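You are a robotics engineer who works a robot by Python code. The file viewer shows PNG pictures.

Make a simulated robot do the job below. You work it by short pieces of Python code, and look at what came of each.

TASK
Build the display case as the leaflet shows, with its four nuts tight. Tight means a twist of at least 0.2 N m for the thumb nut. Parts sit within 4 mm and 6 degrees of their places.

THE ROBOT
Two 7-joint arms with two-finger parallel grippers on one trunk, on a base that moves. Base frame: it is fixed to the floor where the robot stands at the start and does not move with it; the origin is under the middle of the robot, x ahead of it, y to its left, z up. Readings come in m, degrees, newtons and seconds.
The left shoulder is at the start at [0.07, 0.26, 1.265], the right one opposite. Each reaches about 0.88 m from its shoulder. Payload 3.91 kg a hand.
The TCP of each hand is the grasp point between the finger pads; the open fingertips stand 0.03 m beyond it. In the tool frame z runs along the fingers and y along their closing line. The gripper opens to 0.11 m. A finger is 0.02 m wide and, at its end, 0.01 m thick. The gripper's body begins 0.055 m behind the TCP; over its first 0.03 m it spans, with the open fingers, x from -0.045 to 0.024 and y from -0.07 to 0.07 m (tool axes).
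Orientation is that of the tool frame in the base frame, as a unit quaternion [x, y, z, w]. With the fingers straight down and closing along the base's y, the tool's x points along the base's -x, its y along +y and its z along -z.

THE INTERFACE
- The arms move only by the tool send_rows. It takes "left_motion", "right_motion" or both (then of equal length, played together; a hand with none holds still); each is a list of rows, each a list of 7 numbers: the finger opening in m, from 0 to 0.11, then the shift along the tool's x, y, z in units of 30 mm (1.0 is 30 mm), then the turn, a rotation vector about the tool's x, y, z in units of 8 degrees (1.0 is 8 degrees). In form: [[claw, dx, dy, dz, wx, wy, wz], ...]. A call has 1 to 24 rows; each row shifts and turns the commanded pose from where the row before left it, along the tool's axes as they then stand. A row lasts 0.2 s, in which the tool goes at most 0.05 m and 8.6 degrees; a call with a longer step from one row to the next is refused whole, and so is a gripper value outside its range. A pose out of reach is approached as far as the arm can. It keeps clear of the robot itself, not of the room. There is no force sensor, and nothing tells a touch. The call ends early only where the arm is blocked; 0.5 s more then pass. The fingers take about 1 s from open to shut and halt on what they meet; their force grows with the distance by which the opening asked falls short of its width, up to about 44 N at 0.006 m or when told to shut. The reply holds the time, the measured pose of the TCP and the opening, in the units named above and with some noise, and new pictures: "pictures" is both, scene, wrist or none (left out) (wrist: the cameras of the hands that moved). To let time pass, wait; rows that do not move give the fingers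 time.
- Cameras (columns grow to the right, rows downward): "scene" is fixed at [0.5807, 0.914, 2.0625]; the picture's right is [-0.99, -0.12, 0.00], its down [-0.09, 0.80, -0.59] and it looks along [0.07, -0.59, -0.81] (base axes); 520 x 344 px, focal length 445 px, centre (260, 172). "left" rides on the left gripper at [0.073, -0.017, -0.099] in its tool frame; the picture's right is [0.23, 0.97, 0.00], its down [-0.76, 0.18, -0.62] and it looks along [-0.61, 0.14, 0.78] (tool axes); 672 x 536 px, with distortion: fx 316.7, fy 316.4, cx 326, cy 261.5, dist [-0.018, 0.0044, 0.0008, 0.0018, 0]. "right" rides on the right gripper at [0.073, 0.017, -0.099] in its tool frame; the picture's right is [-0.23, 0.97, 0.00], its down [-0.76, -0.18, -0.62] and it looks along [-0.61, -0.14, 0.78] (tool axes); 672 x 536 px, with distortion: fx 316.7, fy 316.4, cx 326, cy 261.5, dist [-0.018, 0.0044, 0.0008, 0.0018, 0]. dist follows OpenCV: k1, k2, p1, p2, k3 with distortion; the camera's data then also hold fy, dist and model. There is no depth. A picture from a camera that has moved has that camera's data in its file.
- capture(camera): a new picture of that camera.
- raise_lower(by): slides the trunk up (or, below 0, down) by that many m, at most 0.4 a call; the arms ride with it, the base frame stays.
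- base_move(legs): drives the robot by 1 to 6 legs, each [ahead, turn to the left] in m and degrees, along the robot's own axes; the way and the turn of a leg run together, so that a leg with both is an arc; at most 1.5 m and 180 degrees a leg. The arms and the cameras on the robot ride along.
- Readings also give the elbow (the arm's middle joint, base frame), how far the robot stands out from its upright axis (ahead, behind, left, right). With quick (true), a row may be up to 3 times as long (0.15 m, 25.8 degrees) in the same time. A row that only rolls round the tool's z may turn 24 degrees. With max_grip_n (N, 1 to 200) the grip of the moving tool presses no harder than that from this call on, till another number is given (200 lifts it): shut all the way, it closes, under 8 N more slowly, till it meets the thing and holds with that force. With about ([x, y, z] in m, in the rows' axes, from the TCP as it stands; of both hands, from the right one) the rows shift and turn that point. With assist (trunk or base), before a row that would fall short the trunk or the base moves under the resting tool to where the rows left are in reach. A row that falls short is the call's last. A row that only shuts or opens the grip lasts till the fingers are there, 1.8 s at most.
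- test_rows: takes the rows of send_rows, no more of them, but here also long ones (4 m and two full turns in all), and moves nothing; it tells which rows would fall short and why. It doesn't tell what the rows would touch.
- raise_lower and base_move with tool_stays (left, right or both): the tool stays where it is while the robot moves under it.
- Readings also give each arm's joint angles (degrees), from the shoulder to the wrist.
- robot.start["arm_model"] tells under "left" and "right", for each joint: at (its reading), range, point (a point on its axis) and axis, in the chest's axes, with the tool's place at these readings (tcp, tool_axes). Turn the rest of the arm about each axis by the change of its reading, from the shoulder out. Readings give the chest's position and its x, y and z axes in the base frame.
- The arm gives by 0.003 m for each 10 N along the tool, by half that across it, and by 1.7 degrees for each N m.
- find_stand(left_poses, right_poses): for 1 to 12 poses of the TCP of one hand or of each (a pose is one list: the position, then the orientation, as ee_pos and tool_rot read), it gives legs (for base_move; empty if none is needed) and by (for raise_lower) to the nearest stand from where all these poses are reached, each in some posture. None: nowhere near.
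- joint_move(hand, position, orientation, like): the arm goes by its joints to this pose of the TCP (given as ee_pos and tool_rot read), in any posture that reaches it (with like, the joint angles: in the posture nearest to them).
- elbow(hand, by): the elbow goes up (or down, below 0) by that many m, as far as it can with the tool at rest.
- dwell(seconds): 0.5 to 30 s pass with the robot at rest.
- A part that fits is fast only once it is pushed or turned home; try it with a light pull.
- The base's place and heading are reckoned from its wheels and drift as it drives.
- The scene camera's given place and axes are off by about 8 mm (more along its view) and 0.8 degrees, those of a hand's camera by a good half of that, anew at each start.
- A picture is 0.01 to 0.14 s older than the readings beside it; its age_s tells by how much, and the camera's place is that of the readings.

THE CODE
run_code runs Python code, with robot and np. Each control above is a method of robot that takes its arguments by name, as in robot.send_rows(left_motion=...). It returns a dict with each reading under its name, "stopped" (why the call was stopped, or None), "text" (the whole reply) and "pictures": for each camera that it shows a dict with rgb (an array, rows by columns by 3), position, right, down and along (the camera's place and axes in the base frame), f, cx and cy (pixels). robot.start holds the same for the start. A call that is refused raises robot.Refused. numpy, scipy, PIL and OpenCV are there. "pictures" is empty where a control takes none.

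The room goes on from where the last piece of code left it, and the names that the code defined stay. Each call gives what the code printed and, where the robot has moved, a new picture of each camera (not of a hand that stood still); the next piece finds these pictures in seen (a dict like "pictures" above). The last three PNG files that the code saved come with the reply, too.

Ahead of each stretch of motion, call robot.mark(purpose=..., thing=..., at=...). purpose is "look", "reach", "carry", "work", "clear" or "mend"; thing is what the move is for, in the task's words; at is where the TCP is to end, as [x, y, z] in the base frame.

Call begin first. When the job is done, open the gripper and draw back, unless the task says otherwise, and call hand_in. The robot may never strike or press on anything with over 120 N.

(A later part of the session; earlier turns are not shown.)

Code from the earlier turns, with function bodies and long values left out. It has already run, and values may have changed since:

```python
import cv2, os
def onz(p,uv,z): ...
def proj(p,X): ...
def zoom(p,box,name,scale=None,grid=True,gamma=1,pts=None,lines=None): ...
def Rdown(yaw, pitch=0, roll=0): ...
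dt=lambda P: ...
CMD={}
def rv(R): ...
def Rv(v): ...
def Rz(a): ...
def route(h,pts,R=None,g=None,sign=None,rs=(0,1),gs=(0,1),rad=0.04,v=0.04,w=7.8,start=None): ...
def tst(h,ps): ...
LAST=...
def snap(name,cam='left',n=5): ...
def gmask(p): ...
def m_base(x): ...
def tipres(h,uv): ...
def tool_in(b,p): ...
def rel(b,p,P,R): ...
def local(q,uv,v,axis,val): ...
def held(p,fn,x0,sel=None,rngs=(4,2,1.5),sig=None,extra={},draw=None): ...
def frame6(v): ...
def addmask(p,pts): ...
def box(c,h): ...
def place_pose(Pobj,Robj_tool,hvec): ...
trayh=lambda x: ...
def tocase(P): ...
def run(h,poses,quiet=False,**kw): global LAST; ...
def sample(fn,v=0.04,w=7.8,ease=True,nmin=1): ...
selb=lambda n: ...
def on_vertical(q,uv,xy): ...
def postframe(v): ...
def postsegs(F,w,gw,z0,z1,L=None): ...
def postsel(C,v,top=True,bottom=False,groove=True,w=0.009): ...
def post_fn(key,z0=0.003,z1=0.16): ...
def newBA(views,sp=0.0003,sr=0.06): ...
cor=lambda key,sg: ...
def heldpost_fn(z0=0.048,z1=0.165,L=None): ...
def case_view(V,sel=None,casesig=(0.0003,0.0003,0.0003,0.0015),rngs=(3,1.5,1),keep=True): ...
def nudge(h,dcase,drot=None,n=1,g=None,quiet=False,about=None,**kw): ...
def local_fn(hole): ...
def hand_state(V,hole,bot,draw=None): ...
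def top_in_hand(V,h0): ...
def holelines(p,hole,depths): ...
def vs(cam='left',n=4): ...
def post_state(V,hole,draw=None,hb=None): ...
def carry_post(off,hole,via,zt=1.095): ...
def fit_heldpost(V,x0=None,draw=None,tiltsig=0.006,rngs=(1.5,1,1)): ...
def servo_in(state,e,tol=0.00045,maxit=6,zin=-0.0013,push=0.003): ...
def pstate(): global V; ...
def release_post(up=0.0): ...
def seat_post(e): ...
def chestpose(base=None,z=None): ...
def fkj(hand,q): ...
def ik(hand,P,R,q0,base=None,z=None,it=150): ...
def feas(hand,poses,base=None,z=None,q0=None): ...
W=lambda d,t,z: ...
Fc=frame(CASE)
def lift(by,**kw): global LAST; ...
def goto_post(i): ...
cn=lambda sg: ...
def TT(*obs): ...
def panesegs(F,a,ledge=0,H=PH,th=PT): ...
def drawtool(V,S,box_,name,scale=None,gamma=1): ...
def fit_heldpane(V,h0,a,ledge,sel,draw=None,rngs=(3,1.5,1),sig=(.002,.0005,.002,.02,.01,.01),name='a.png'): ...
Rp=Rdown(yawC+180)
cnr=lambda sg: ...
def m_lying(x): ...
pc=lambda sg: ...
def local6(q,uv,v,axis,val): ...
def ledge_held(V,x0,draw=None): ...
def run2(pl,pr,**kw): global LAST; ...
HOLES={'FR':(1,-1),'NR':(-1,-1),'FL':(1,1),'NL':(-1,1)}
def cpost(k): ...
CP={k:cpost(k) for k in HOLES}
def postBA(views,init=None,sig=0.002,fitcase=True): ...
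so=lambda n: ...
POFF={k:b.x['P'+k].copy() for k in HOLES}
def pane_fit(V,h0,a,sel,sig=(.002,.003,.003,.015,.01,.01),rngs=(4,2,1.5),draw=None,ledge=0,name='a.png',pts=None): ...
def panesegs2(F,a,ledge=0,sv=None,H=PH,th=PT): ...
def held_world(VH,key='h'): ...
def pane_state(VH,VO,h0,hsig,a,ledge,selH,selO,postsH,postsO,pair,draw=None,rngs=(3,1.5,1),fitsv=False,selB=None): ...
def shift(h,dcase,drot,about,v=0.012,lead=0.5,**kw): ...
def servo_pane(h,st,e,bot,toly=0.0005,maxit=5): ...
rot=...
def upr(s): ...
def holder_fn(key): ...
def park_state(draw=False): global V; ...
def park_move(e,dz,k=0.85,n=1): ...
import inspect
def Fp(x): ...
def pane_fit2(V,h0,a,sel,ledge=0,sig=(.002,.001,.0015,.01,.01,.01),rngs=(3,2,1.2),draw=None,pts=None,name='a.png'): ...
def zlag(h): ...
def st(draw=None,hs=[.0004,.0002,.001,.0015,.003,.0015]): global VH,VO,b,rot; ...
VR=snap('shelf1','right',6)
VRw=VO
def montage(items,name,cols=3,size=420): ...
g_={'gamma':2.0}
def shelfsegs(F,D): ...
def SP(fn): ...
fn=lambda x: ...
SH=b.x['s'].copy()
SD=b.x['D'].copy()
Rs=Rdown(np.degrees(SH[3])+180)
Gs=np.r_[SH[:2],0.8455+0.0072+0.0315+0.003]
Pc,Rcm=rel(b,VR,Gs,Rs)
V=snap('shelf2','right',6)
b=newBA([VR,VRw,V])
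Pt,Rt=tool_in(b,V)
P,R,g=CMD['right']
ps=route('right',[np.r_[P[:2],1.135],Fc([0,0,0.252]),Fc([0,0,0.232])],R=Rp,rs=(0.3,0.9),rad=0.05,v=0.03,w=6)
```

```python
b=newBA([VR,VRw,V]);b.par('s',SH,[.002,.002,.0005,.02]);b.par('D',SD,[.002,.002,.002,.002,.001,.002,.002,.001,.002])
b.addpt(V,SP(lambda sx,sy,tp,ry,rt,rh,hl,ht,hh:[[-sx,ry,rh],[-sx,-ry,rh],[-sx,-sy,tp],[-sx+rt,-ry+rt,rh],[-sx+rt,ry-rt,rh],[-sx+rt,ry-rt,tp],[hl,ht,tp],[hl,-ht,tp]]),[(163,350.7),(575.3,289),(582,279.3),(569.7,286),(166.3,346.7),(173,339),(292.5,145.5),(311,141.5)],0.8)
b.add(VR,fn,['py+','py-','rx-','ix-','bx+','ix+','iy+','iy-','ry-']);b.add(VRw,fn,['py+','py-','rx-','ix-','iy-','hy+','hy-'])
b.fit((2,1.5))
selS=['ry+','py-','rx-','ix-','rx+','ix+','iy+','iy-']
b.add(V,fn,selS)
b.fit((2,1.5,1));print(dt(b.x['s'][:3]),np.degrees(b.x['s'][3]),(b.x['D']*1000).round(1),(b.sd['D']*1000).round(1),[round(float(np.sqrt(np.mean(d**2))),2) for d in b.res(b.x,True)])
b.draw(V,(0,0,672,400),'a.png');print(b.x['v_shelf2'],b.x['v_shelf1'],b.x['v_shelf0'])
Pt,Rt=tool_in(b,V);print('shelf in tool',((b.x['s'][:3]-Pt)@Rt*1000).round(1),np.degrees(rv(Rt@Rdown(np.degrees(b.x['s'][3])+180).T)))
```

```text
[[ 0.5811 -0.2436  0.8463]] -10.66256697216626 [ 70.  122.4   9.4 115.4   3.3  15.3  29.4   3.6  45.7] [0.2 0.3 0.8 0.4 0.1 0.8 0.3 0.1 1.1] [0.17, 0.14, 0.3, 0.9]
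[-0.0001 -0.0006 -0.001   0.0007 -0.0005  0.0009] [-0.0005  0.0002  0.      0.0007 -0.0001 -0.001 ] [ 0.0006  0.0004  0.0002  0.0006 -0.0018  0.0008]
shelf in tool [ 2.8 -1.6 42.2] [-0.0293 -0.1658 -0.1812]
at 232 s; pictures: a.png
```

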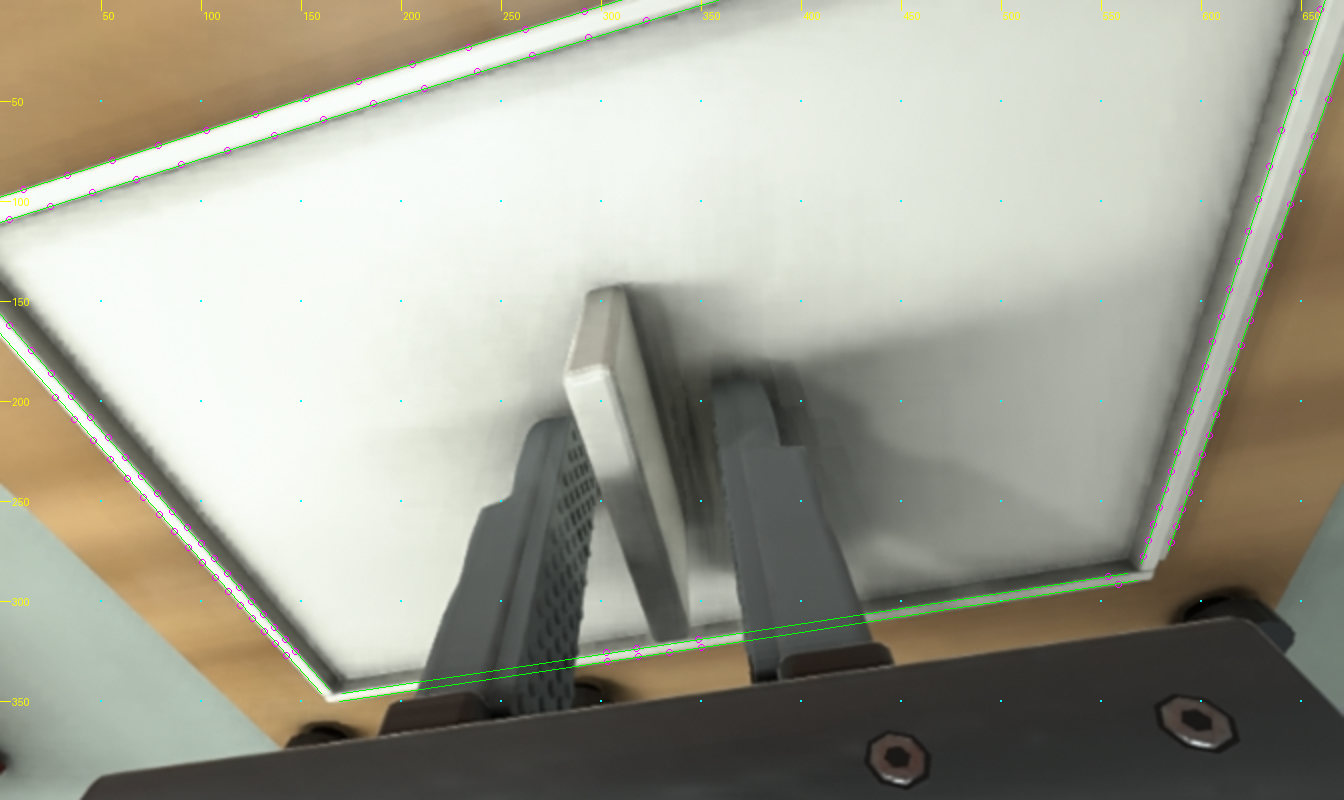

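```python
SD=b.x['D'].copy()
P,R,g=CMD['right'];P1=P+R@np.array([0.001,-0.0014,0])
run('right',[(P1,R,0.016),(P1,R,0.0)],max_grip_n=200,quiet=True)
robot.mark(purpose='carry',thing='shelf',at=Fc([0,0,0.122]).tolist())
run('right',route('right',[P1+[0,0,0.045]],v=0.015))
V=snap('shelf3','right',6)
# shelf frame in tool: x=+tool x, y=-tool y, z=-tool z
FLIP=np.diag([1.,-1,-1])
def shelfF(h): 
    F=frame6(h);return lambda X:F(np.array(X,float)@FLIP)
bh=held(V,lambda x:shelfsegs(shelfF(x['h']),SD),np.array([0.002,0,0.0422,0,0,0]),selS,rngs=(3,2,1.2),sig=[.002,.001,.0015,.01,.01,.01],draw=(0,0,672,400))
hS=bh.x['h'].copy();print((hS*1000).round(2))
```

```text
right t 234.1 pos [0.497, -0.3853, 0.9336] err mm [-0.9 -0.7 -0.1] deg [ 0.11 -0.19  0.02] grip 0.0073 q [78.7, 16.1, -124.9, 47.4, -53.3, 15.7, -73.9] chest z 1.414 
    cam-cmd [-0.2 -0.4 -0.5] [-0.09 -0.27 -0.01]
shelf3 cam-cmd [-0.7 -0.2 -0.1] [-0.09 -0.27 -0.01]
h [ 1.8  -0.52 42.18  0.14 -2.25 -3.85] +- [0.08 0.23 0.07 2.45 2.26 1.16]
[('tool', 117, 0.32)]
[ 1.8  -0.52 42.18  0.14 -2.25 -3.85]
at 234 s; pictures: scene, right, a.png
```

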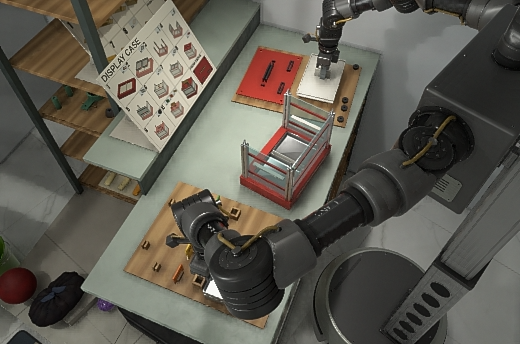

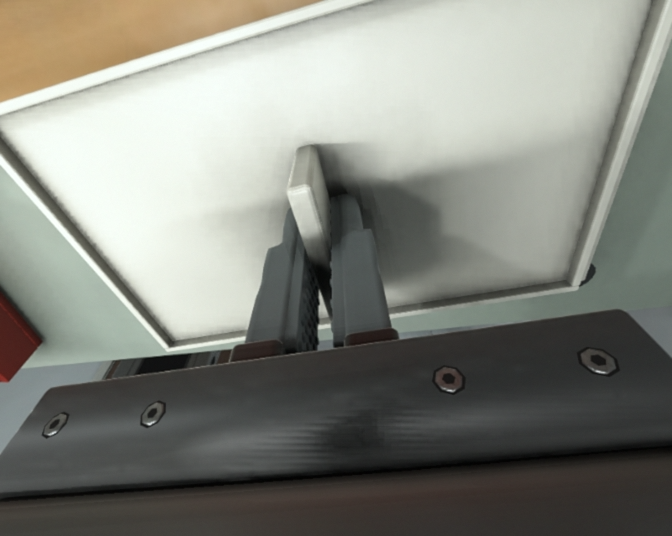

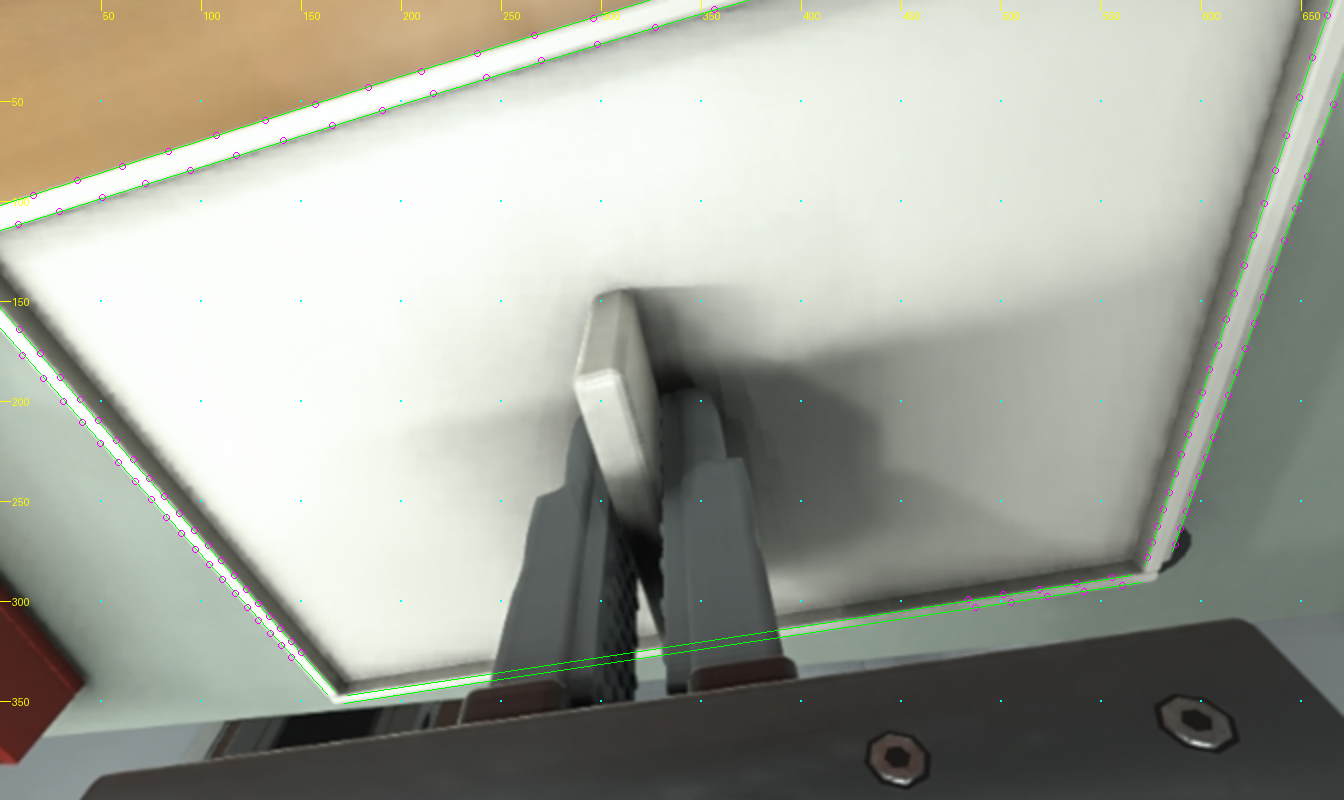

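```python
P,R,g=CMD['right']
Rt_=Rp@Rv(hS[3:]).T
Ph=Fc([0,0,0.192])-Rt_@hS[:3]
ps=route('right',[np.r_[P[:2],1.137],Ph+[0,0,0.02],Ph],R=Rt_,rs=(0.25,0.85),rad=0.05,v=0.03,w=6)
for p_ in ps[4:]: print(tocase(p_[0]+p_[1]@hS[:3]).round(3),end=' ')
run('right',ps)
VH=vs('right',6);Sx=vs('scene',8)
zoom(VH,(0,0,672,400),'a.png',scale=2);zoom(Sx,(220,60,360,220),'b.png',scale=6)
```

```text
[ 0.083 -0.4    0.124] [ 0.083 -0.4    0.153] [ 0.082 -0.397  0.181] [ 0.079 -0.381  0.204] [ 0.073 -0.355  0.212] [ 0.067 -0.326  0.212] [ 0.062 -0.298  0.212] [ 0.056 -0.27   0.212] [ 0.05  -0.242  0.212] [ 0.044 -0.214  0.212] [ 0.038 -0.185  0.212] [ 0.032 -0.157  0.212] [ 0.027 -0.129  0.212] [ 0.021 -0.101  0.212] [ 0.015 -0.072  0.212] [ 0.009 -0.044  0.212] [ 0.003 -0.016  0.212] [ 0.    -0.001  0.202] [-0.     0.     0.192] right t 239.3 pos [0.595, 0.0132, 1.1189] err mm [-0.5  0.5  1.5] deg [-0.07  0.03  0.35] grip 0.0073 q [97.3, -16.0, -108.9, 74.4, -71.7, 12.2, -8.3] chest z 1.4139 
    cam-cmd [-0.4 -1.6  0.5] [-0.11  0.01  0.32]
at 239 s; pictures: scene, right, a.png, b.png
```

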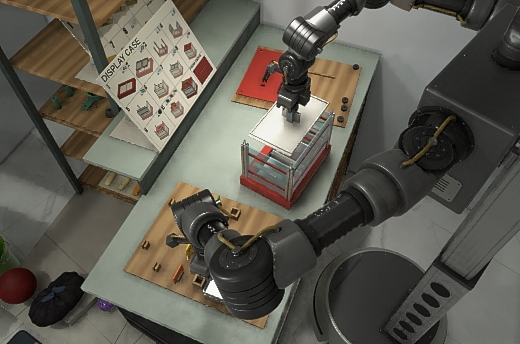

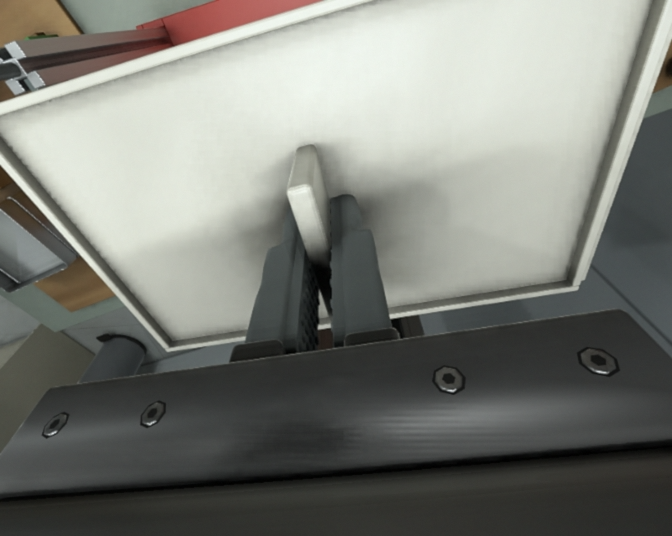

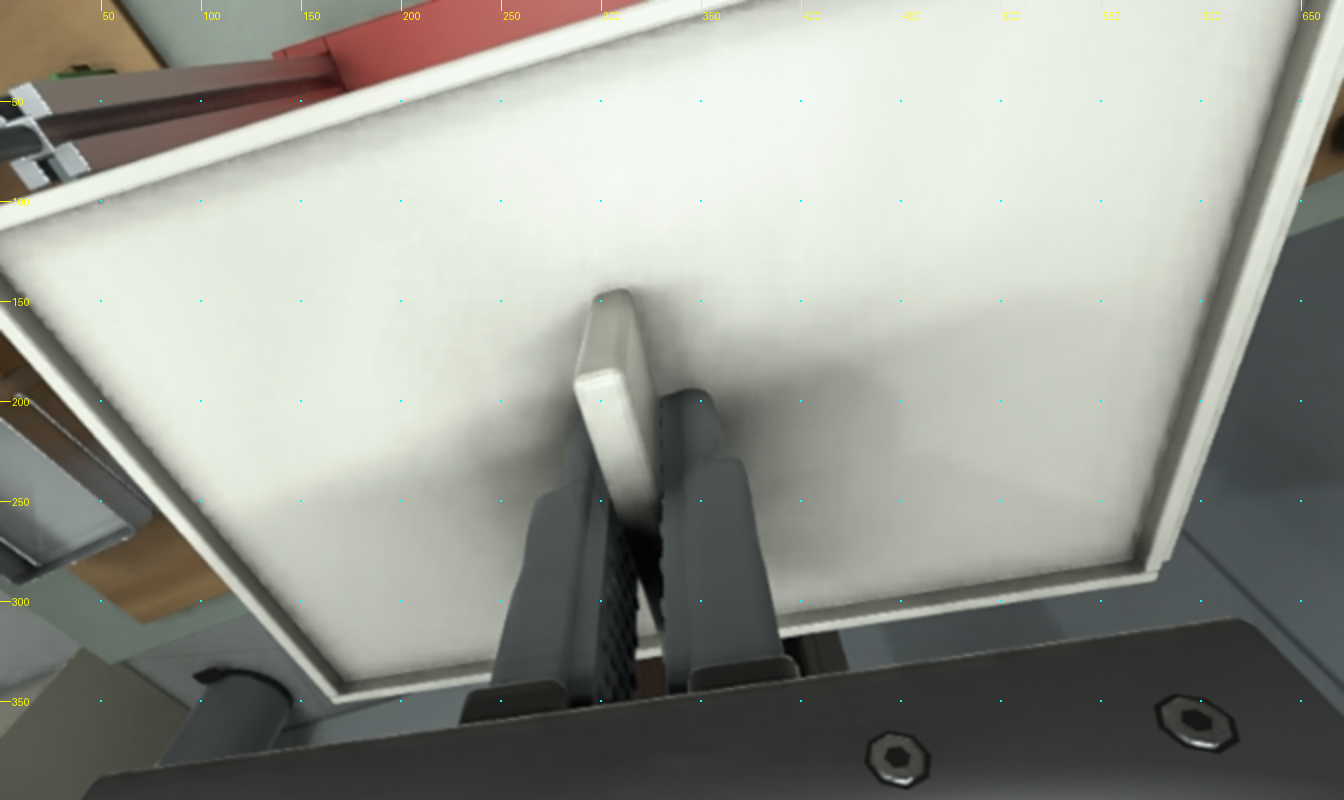

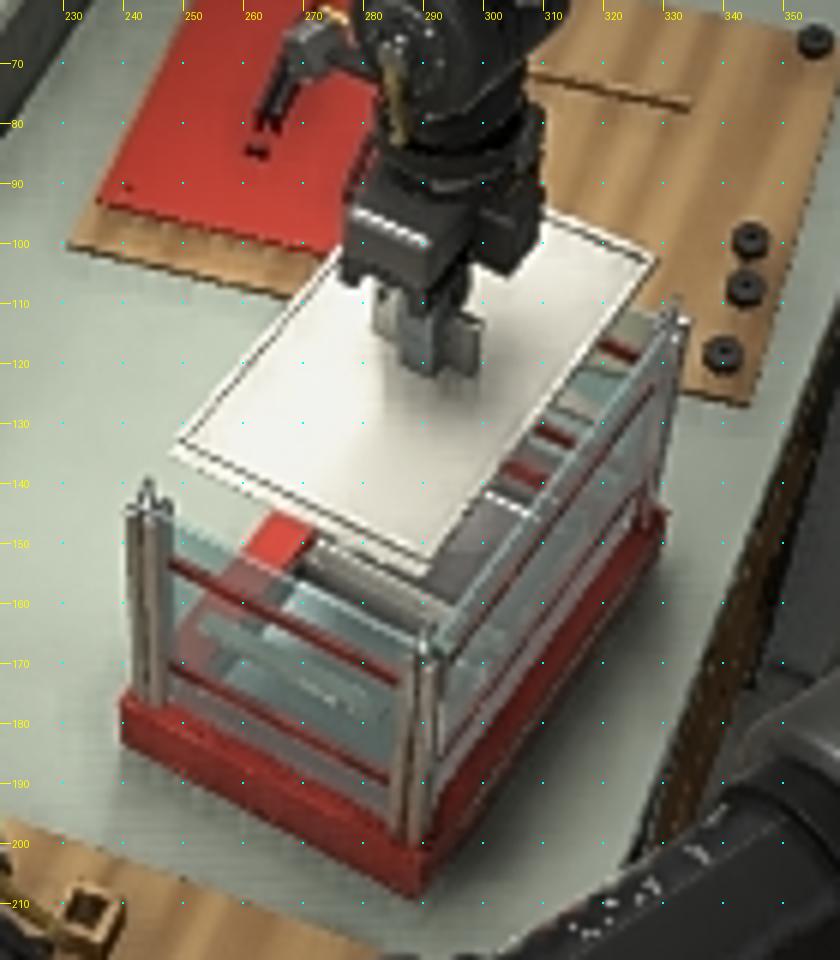

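```python
def shelf_state(draw=None,posts=('FL',),rngs=(3,1.5,1)):
    global VH,b,rot
    VH=vs('right',6);VH['mask']=gmask(VH)
    b=postBA([(VH,[],None)],POFF,0.0002);b.par('h',hS,[.0003,.0003,.0003,.002,.002,.002])
    Fw=held_world(VH);G=lambda x:(lambda X:Fw(x)(np.array(X,float)@FLIP))
    W_=dict(VH);W_['mask']=VH['mask'].copy();q=b.posed(VH)
    pts=np.vstack([box([0,0,0.0075],[SD[0]+.0008,SD[1]+.0008,0.002]),box([0,0,0.012],[SD[0]+.0008,SD[3]+.0008,0.0035])])
    pp=np.vstack([np.linspace(pts[i],pts[j],12) for i in range(len(pts)) for j in range(i)])
    cv2.fillConvexPoly(W_['mask'],cv2.convexHull(np.clip(proj(q,G(b.x)(pp)),-3000,3000).round().astype(np.int32)),1)
    b.add(W_,m_base,['ox+'])
    for k in posts:
        Wk=W_ if tocase(G(b.x)([0,0,0.009]))[2]>0.155 else VH
        b.add(Wk,CP[k][1],[n for n in postsel(q['position'],CP[k][0](b.x)) if Wk is W_ or n[0]=='t'])
    b.add(VH,lambda x:shelfsegs(G(x),SD),selS)
    b.fit(rngs);F=G(b.x);c=b.x['case'];Rk_=Rz(np.degrees(c[3]));tc_=lambda X:(np.array(X)-c[:3])@Rk_
    o,ex,ey,ez=tc_(F([[0,0,SD[2]],[1,0,SD[2]],[0,1,SD[2]],[0,0,SD[2]+1]]));Rr=np.array([ex-o,ey-o,ez-o]).T;rot=np.degrees(rv(Rr))
    pm=np.mean([tc_(CP[k][0](b.x)[:3]) for k in HOLES],0);e=o-[pm[0],pm[1],0]
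    print('plate top',(e*1000).round(2),'rot',rot.round(2),'h',(b.x['h']*1000).round(1),'v',(b.x['v_'+VH['name']]*1000).round(1),'res',[(len(d),round(float(np.sqrt(np.mean(d**2))),2)) for d in b.res(b.x,True)])
    if draw:
        q=b.posed(VH);L=[]
        for pp,f_,sel,sg in b.items:
            for n_,A_,B2,m_ in f_(b.x):
                if n_ in sel: L.append(proj(q,np.linspace(A_,B2,12)))
        zoom(VH,draw,'a.png',lines=L,pts=np.vstack([o_[5] for o_ in b.obs]))
    return e
e=shelf_state(draw=(0,0,340,140))
print({k:(b.sd[k]*1000).round(2) for k in b.sd if k.startswith('v_')})
zoom(Sx,(270,45,370,130),'b.png',scale=10)
```

```text
plate top [ -0.53  -0.26 202.71] rot [-0.11  0.09  0.28] h [ 1.8 -0.5 42.2 -0.1 -2.4 -3.9] v [-0.1  0.1  0.1  0.9  1.8 -0.4] res [(6, 0.23), (84, 0.19), (116, 0.3)]
{'v_v91': array([0.5 , 0.54, 0.58, 1.79, 1.39, 1.94])}
at 239 s; pictures: a.png, b.png
```

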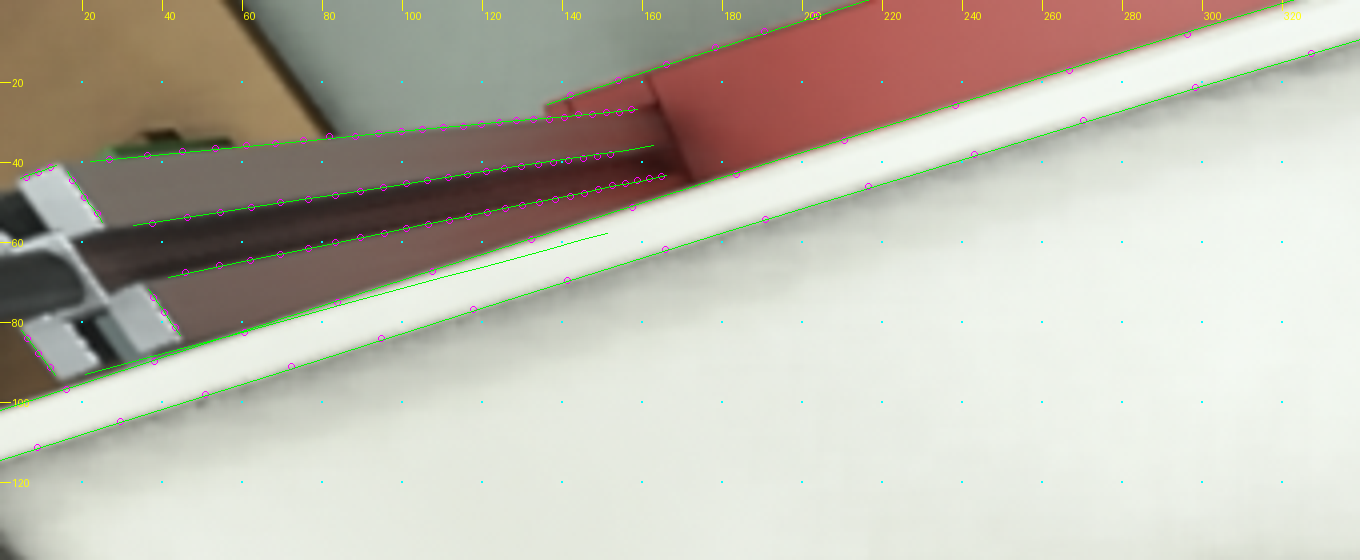

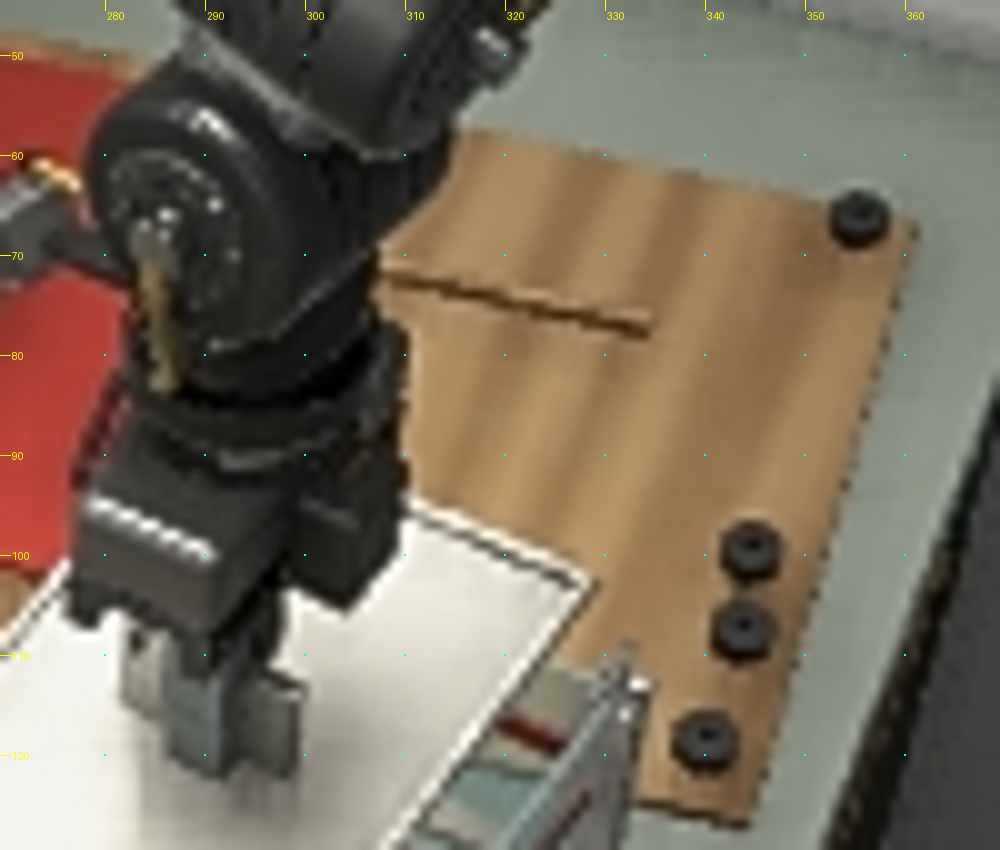

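```python
botS=hS[:3]-[0,0,SD[2]]
shift('right',[-e[0],-e[1],0.172-e[2]],-rot*0.9,botS,v=0.010,lead=0.4)
e=shelf_state(draw=(0,0,672,400),posts=('FL','NL','NR'))
zoom(VH,(0,30,120,150),'b.png',scale=8)
montage([(VH,(165,345),30),(VH,(585,280),30)],'c.png',cols=2,size=600)
```

```text
right t 241.0 pos [0.5949, 0.0137, 1.088] err mm [-1.1  1.1  1.3] deg [-0.02  0.12  0.15] grip 0.0073 q [93.9, -16.7, -111.1, 72.3, -69.9, 10.1, -8.9] chest z 1.4129 
    cam-cmd [0.7 0.3 0.3] [-0.09  0.15  0.08]
plate top [ -0.31   0.25 171.78] rot [-0.12  0.07 -0.2 ] h [ 1.8 -0.5 42.2 -0.2 -2.4 -3.8] v [-0.3 -0.5  0.1 -0.6  1.2 -0.2] res [(6, 0.2), (67, 0.18), (4, 0.11), (116, 0.29)]
at 241 s; pictures: scene, right, a.png, b.png, c.png
```

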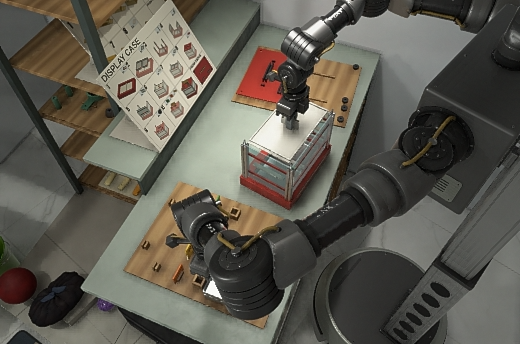

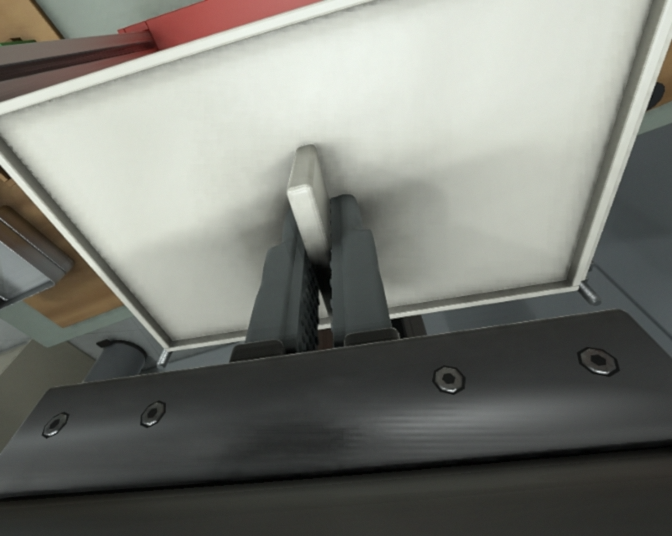

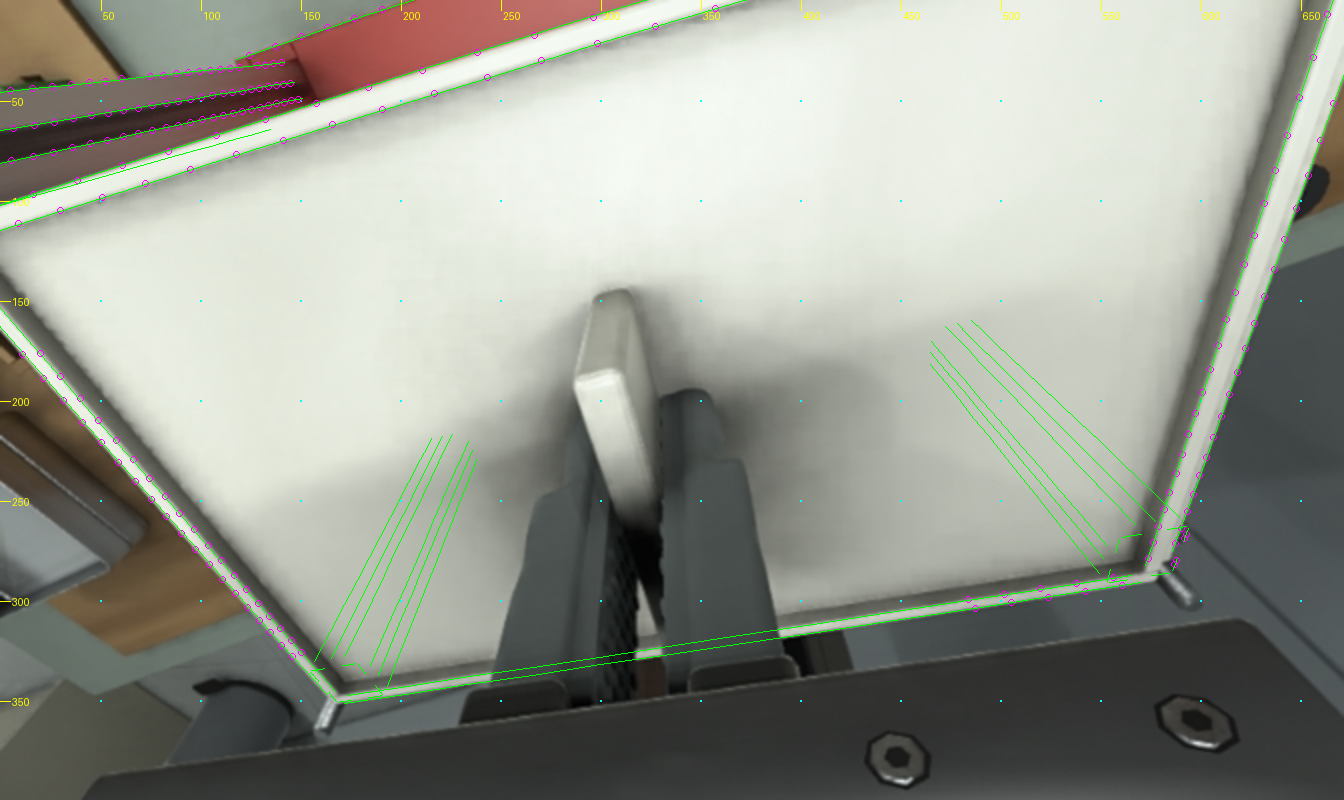

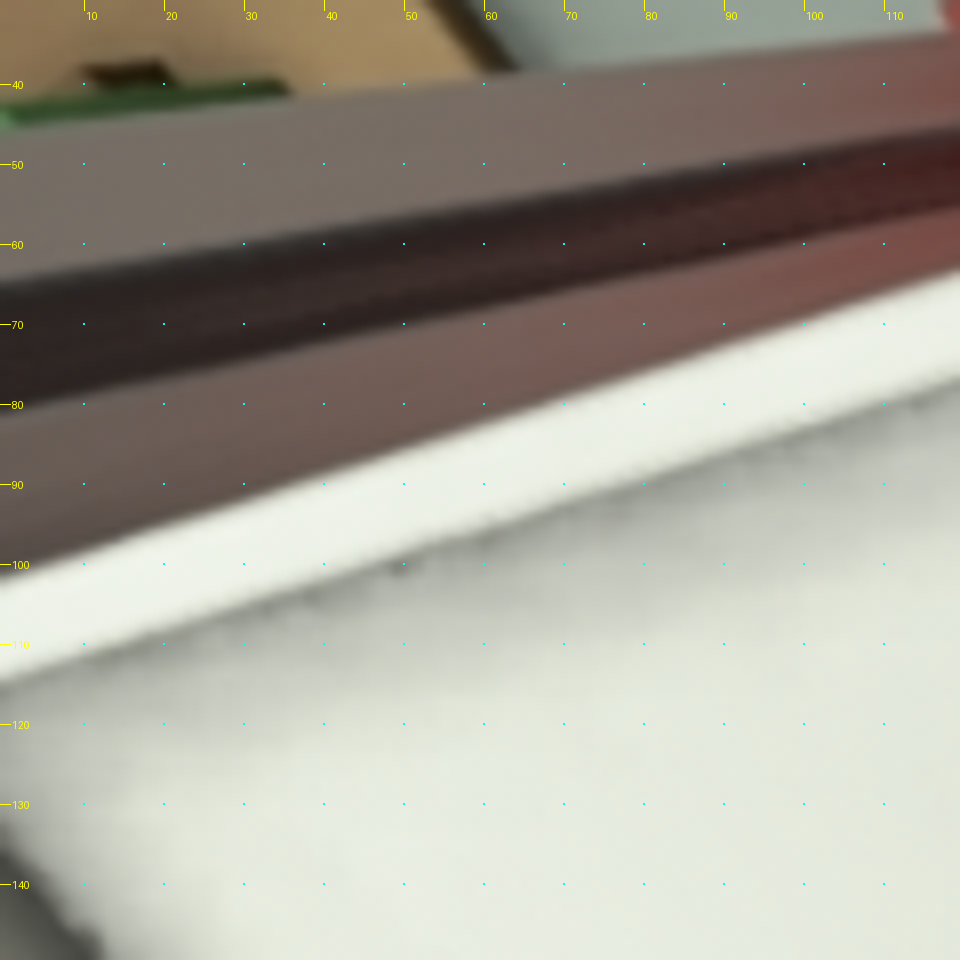

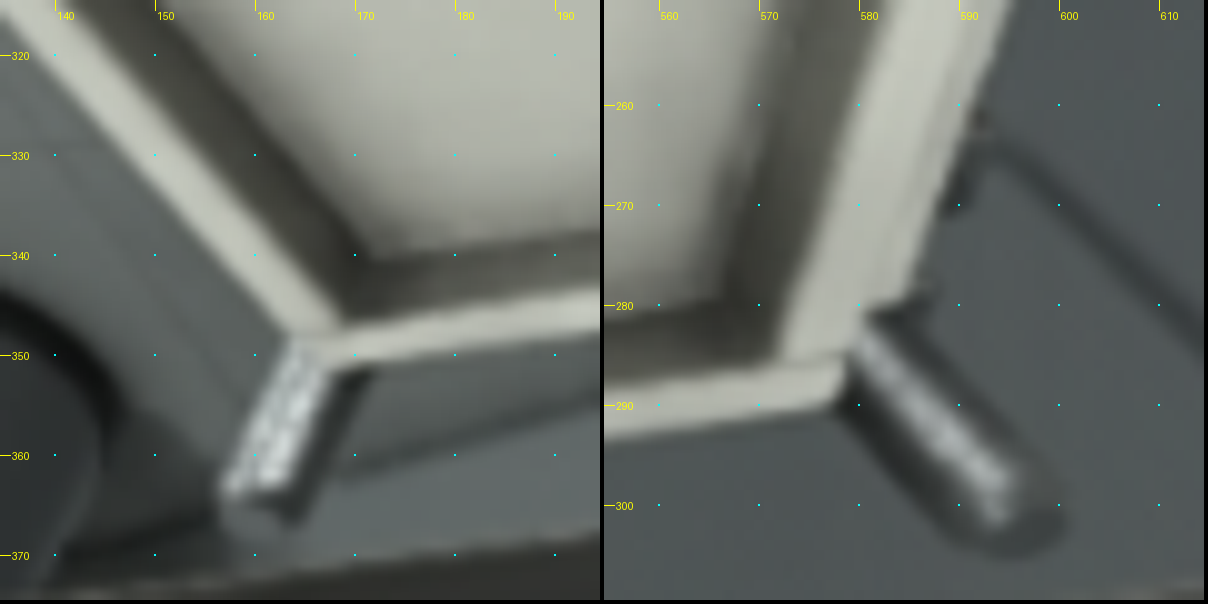

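```python
q=b.posed(VH)
tipw=lambda x,k:postframe(CP[k][0](x))[0]([0,0,0.020])
for k,uv in (('NL',(160.3,366.3)),('NR',(595.7,302))):
    print(k,proj(q,tipw(b.x,k)),uv,((tocase(onz(q,uv,tipw(b.x,k)[2]))-tocase(tipw(b.x,k)))*1000).round(2))
b.addpt(VH,lambda x:np.array([tipw(x,'NL'),tipw(x,'NR')]),[(160.3,366.3),(595.7,302)],0.5);b.fit((1.2,1))
def shelf_rep(b):
    Fw=held_world(VH);F=lambda X:Fw(b.x)(np.array(X,float)@FLIP);c=b.x['case'];Rk_=Rz(np.degrees(c[3]));tc_=lambda X:(np.array(X)-c[:3])@Rk_
    o,ex,ey,ez=tc_(F([[0,0,SD[2]],[1,0,SD[2]],[0,1,SD[2]],[0,0,SD[2]+1]]));Rr=np.array([ex-o,ey-o,ez-o]).T;rot=np.degrees(rv(Rr))
    pm=np.mean([tc_(CP[k][0](b.x)[:3]) for k in HOLES],0);e=o-[pm[0],pm[1],0];print((e*1000).round(2),rot.round(2));return e,rot
e2,rot2=shelf_rep(b)
```

```text
NL [[161.3019 367.2255]] (160.3, 366.3) [1.05 0.06 0.  ]
NR [[596.3548 303.0606]] (595.7, 302) [0.93 0.55 0.  ]
[ -0.66  -0.06 171.99] [-0.05  0.02 -0.26]
at 241 s; pictures: none, as the robot has not moved
```

```python
shift('right',[0.0005,-0.0001,-0.0025],[0.08,-0.04,0.22],botS,quiet=True)
e=shelf_state(posts=('FL','NR'))
if abs(e[0])+abs(np.radians(rot[2]))*0.12<0.0008 and abs(e[1])<0.0006:
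    shift('right',[-e[0]*.5,-e[1]*.5,0.152-e[2]],[0,0,-rot[2]*.4],botS,v=0.006)
    e=shelf_state(draw=(0,0,672,400),posts=('FL','NL','NR'))
    print('lag',zlag('right'))
```

```text
plate top [ -0.01  -0.11 168.33] rot [-0.06  0.13 -0.1 ] h [ 1.8 -0.5 42.2 -0.1 -2.5 -3.8] v [-0.4 -0.4 -0.1 -0.4  0.5  0.2] res [(6, 0.23), (66, 0.16), (8, 0.25), (117, 0.29)]
right t 242.9 pos [0.5963, 0.0107, 1.0686] err mm [-0.1 -1.7  0.8] deg [-0.01 -0.06 -0.11] grip 0.0073 q [91.9, -16.7, -112.4, 71.0, -68.5, 8.9, -9.9] chest z 1.4129 
    cam-cmd [ 0.1 -1.4  0.4] [ 0.02 -0.07 -0.12]
plate top [  1.35  -1.39 152.78] rot [ 0.26 -0.15 -0.04] h [ 1.9 -0.6 42.2  1.  -2.  -4.2] v [-0.3 -0.4  0.1  0.1  0.7  0.5] res [(6, 0.18), (9, 0.15), (117, 0.29)]
lag -0.0006021022016799993
at 243 s; pictures: scene, right, a.png
```

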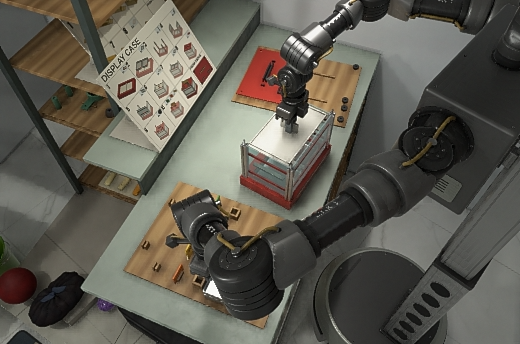

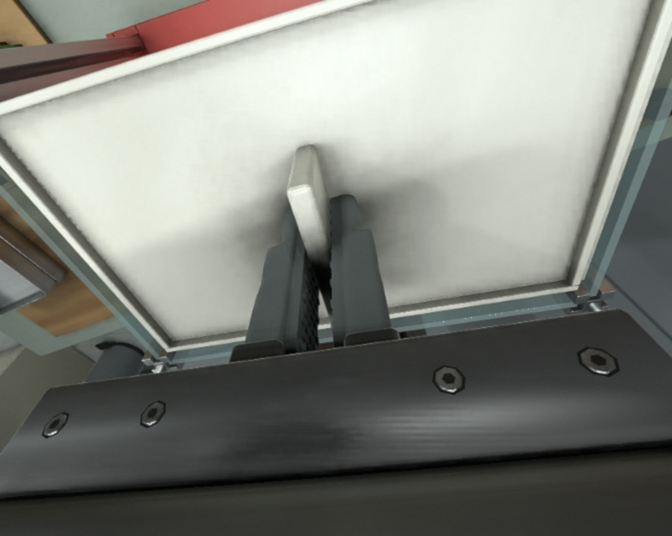

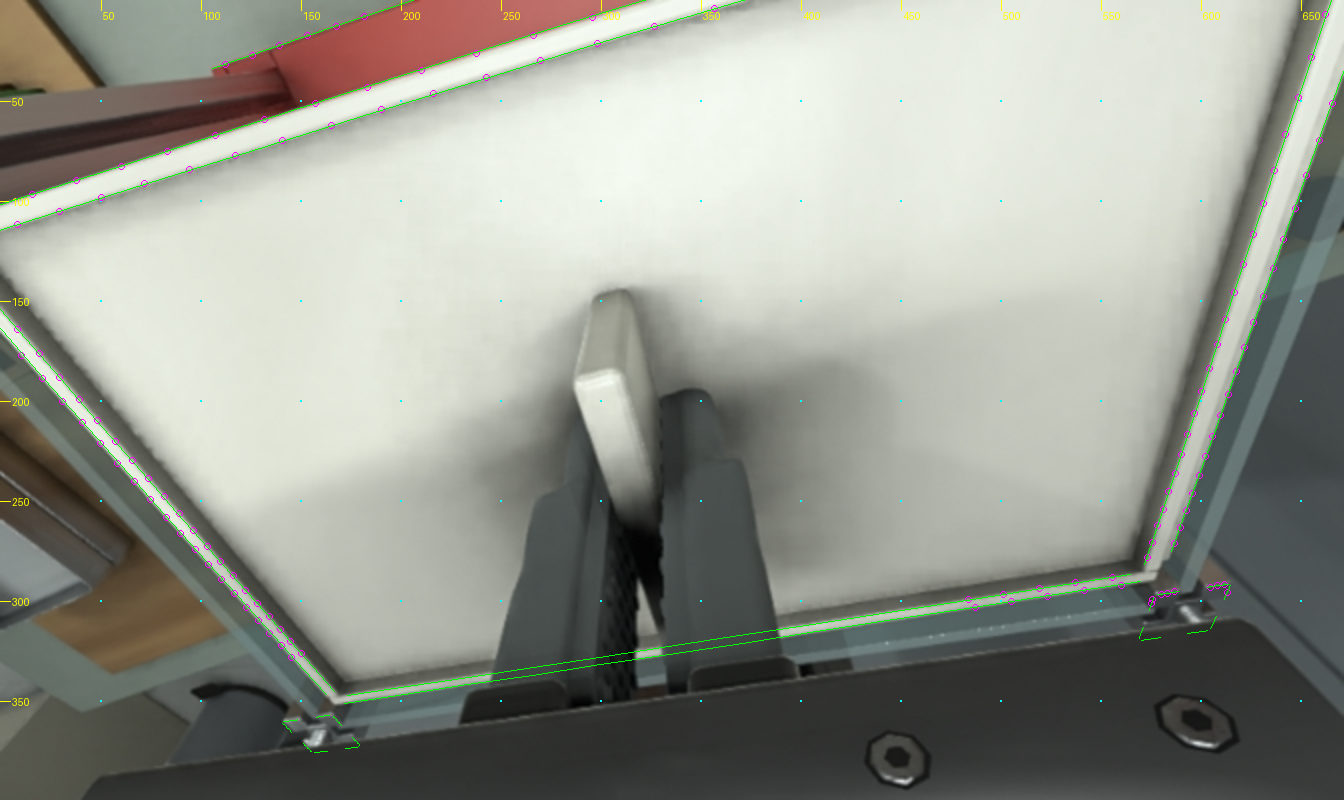

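```python
exec(inspect.getsource(shelf_state).replace("Wk=W_ if tocase(G(b.x)([0,0,0.009]))[2]>0.155 else VH","Wk=W_ if (k=='FL' or tocase(G(b.x)([0,0,0.009]))[2]>0.155) else VH"))
shift('right',[-e[0]*.9,-e[1]*.9,0.096-e[2]],-rot*0.6,botS,v=0.012,lead=0.3)
e=shelf_state(draw=(0,0,672,400),posts=('FL',));print('lag',zlag('right'))
Sx=vs('scene',8);zoom(Sx,(220,60,360,220),'b.png',scale=6)
```

```text
right t 244.7 pos [0.5956, 0.0118, 1.0106] err mm [-0.3 -2.3 -0.5] deg [ 0.2  -0.24 -0.14] grip 0.0073 q [85.8, -18.7, -118.3, 65.2, -63.4, 7.2, -12.3] chest z 1.4161 
    cam-cmd [ 0.1 -4.3 -1.3] [ 0.19 -0.13 -0.12]
plate top [ 0.98 -0.78 94.55] rot [ 0.27 -0.21 -0.08] h [ 1.9 -0.6 42.2  0.4 -2.1 -4.2] v [-0.   0.1  0.2 -0.9 -2.1 -0.1] res [(6, 0.16), (28, 0.23), (113, 0.31)]
lag 0.0009053164444290385
at 245 s; pictures: scene, right, a.png, b.png
```

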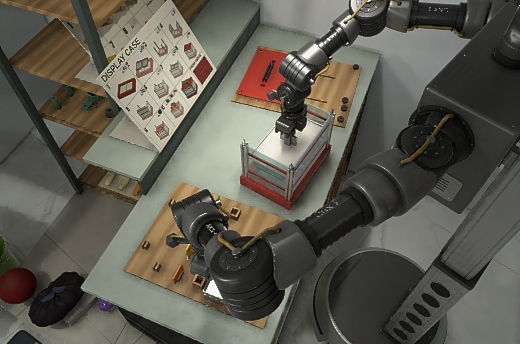

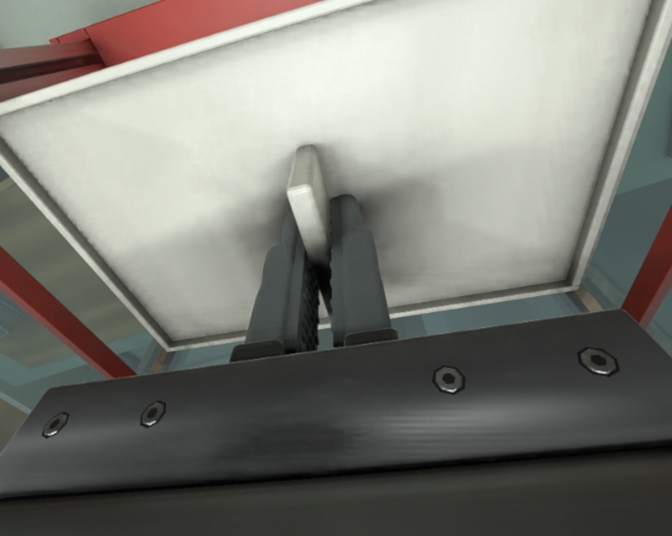

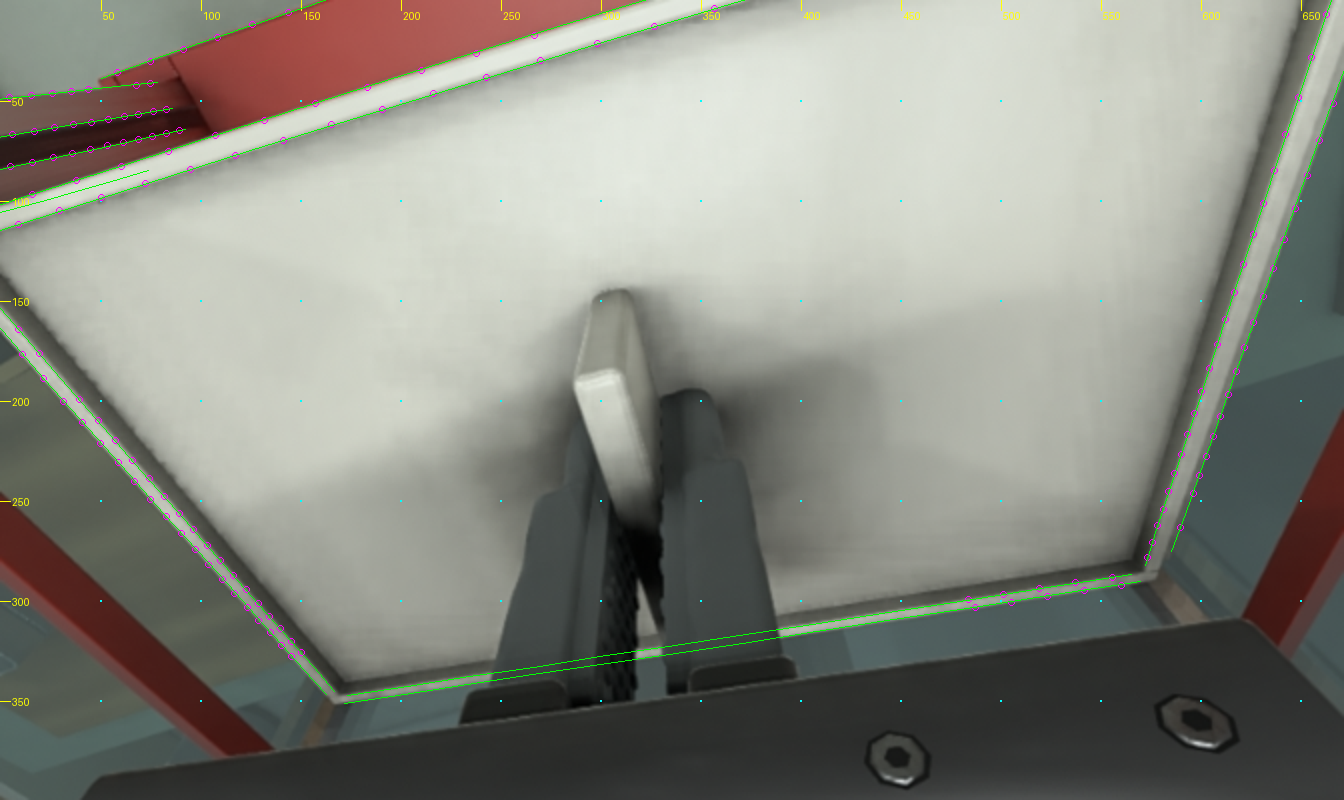

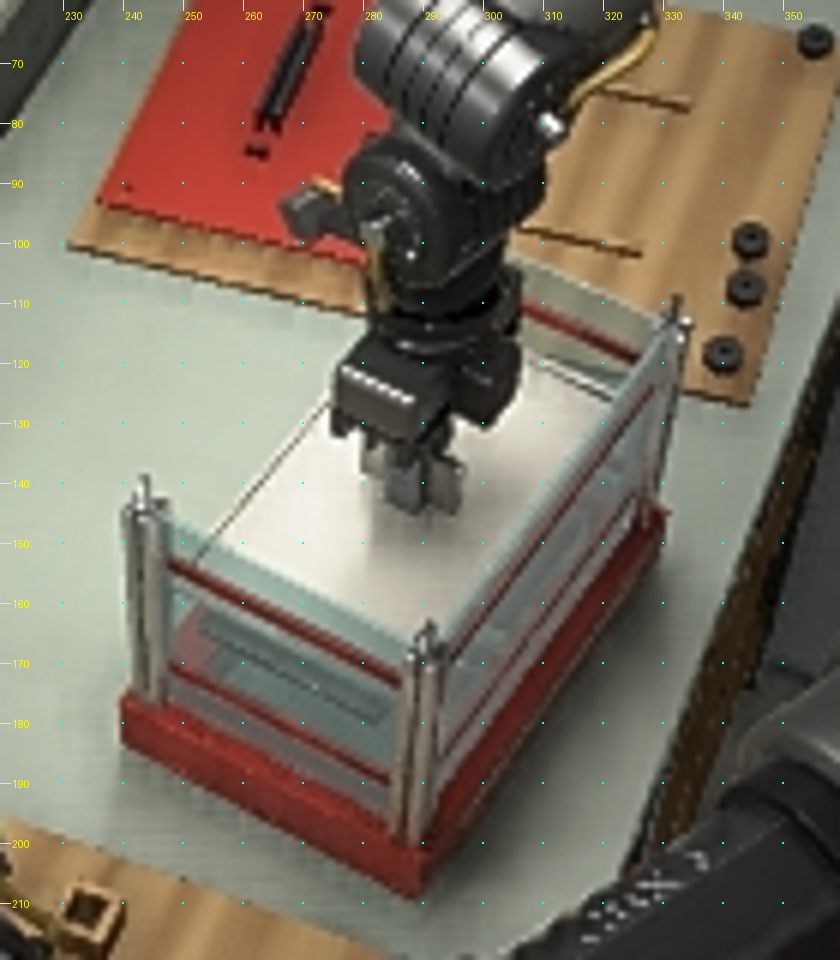

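```python
shift('right',[-e[0]*.8,-e[1]*.8,-0.0125],-rot*0.6,botS,v=0.006,lead=0.4)
e=shelf_state(posts=('FL',));print('lag',zlag('right'))
```

```text
right t 245.9 pos [0.5953, 0.0138, 0.9997] err mm [-0.3 -1.2  1.1] deg [ 0.31  0.16 -0.18] grip 0.0073 q [84.4, -19.6, -119.3, 63.0, -63.1, 7.5, -13.3] chest z 1.4161 
    cam-cmd [-0.3 -3.  -0.4] [ 0.2   0.2  -0.17]
plate top [-0.52 -0.08 82.81] rot [-0.07  0.37 -0.15] h [ 1.9 -0.6 42.2  0.3 -2.2 -4. ] v [-0.1 -0.4 -0.2 -0.5  0.4 -0.7] res [(5, 0.13), (20, 0.21), (117, 0.32)]
lag -0.00037049252417009626
at 246 s; pictures: scene, right
```

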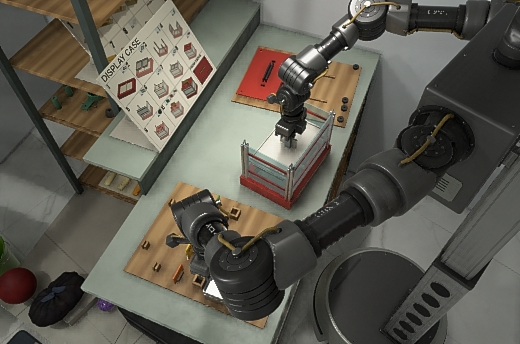

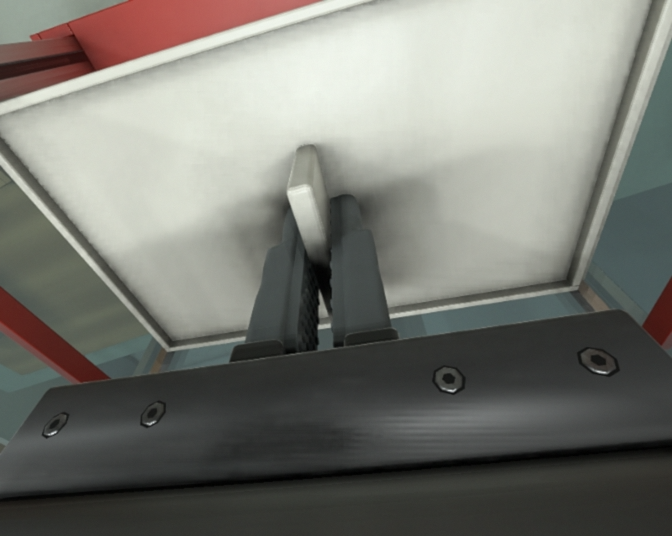

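```python
robot.mark(purpose='work',thing='shelf',at=(CMD['right'][0]-[0,0,0.003]).tolist())
shift('right',[0,0,-0.0035],[0,0,0],botS)
e=shelf_state(posts=('FL',));print('lag',zlag('right'))
```

```text
right t 246.5 pos [0.5952, 0.0136, 0.9968] err mm [-0.4 -1.4  1.7] deg [ 0.26 -0.06 -0.07] grip 0.0073 q [84.2, -19.6, -119.5, 62.9, -62.8, 7.2, -13.3] chest z 1.4158 
    cam-cmd [-0.4 -2.9  1.9] [ 0.14 -0.09 -0.16]
plate top [-0.12 -0.08 80.86] rot [ 0.01  0.04 -0.17] h [ 1.9 -0.5 42.2  0.4 -1.9 -3.9] v [ 0.  -0.5 -0.1 -0.6 -0.1 -0.9] res [(5, 0.1), (20, 0.26), (117, 0.31)]
lag -0.0017968424118733894
at 246 s; pictures: scene
```

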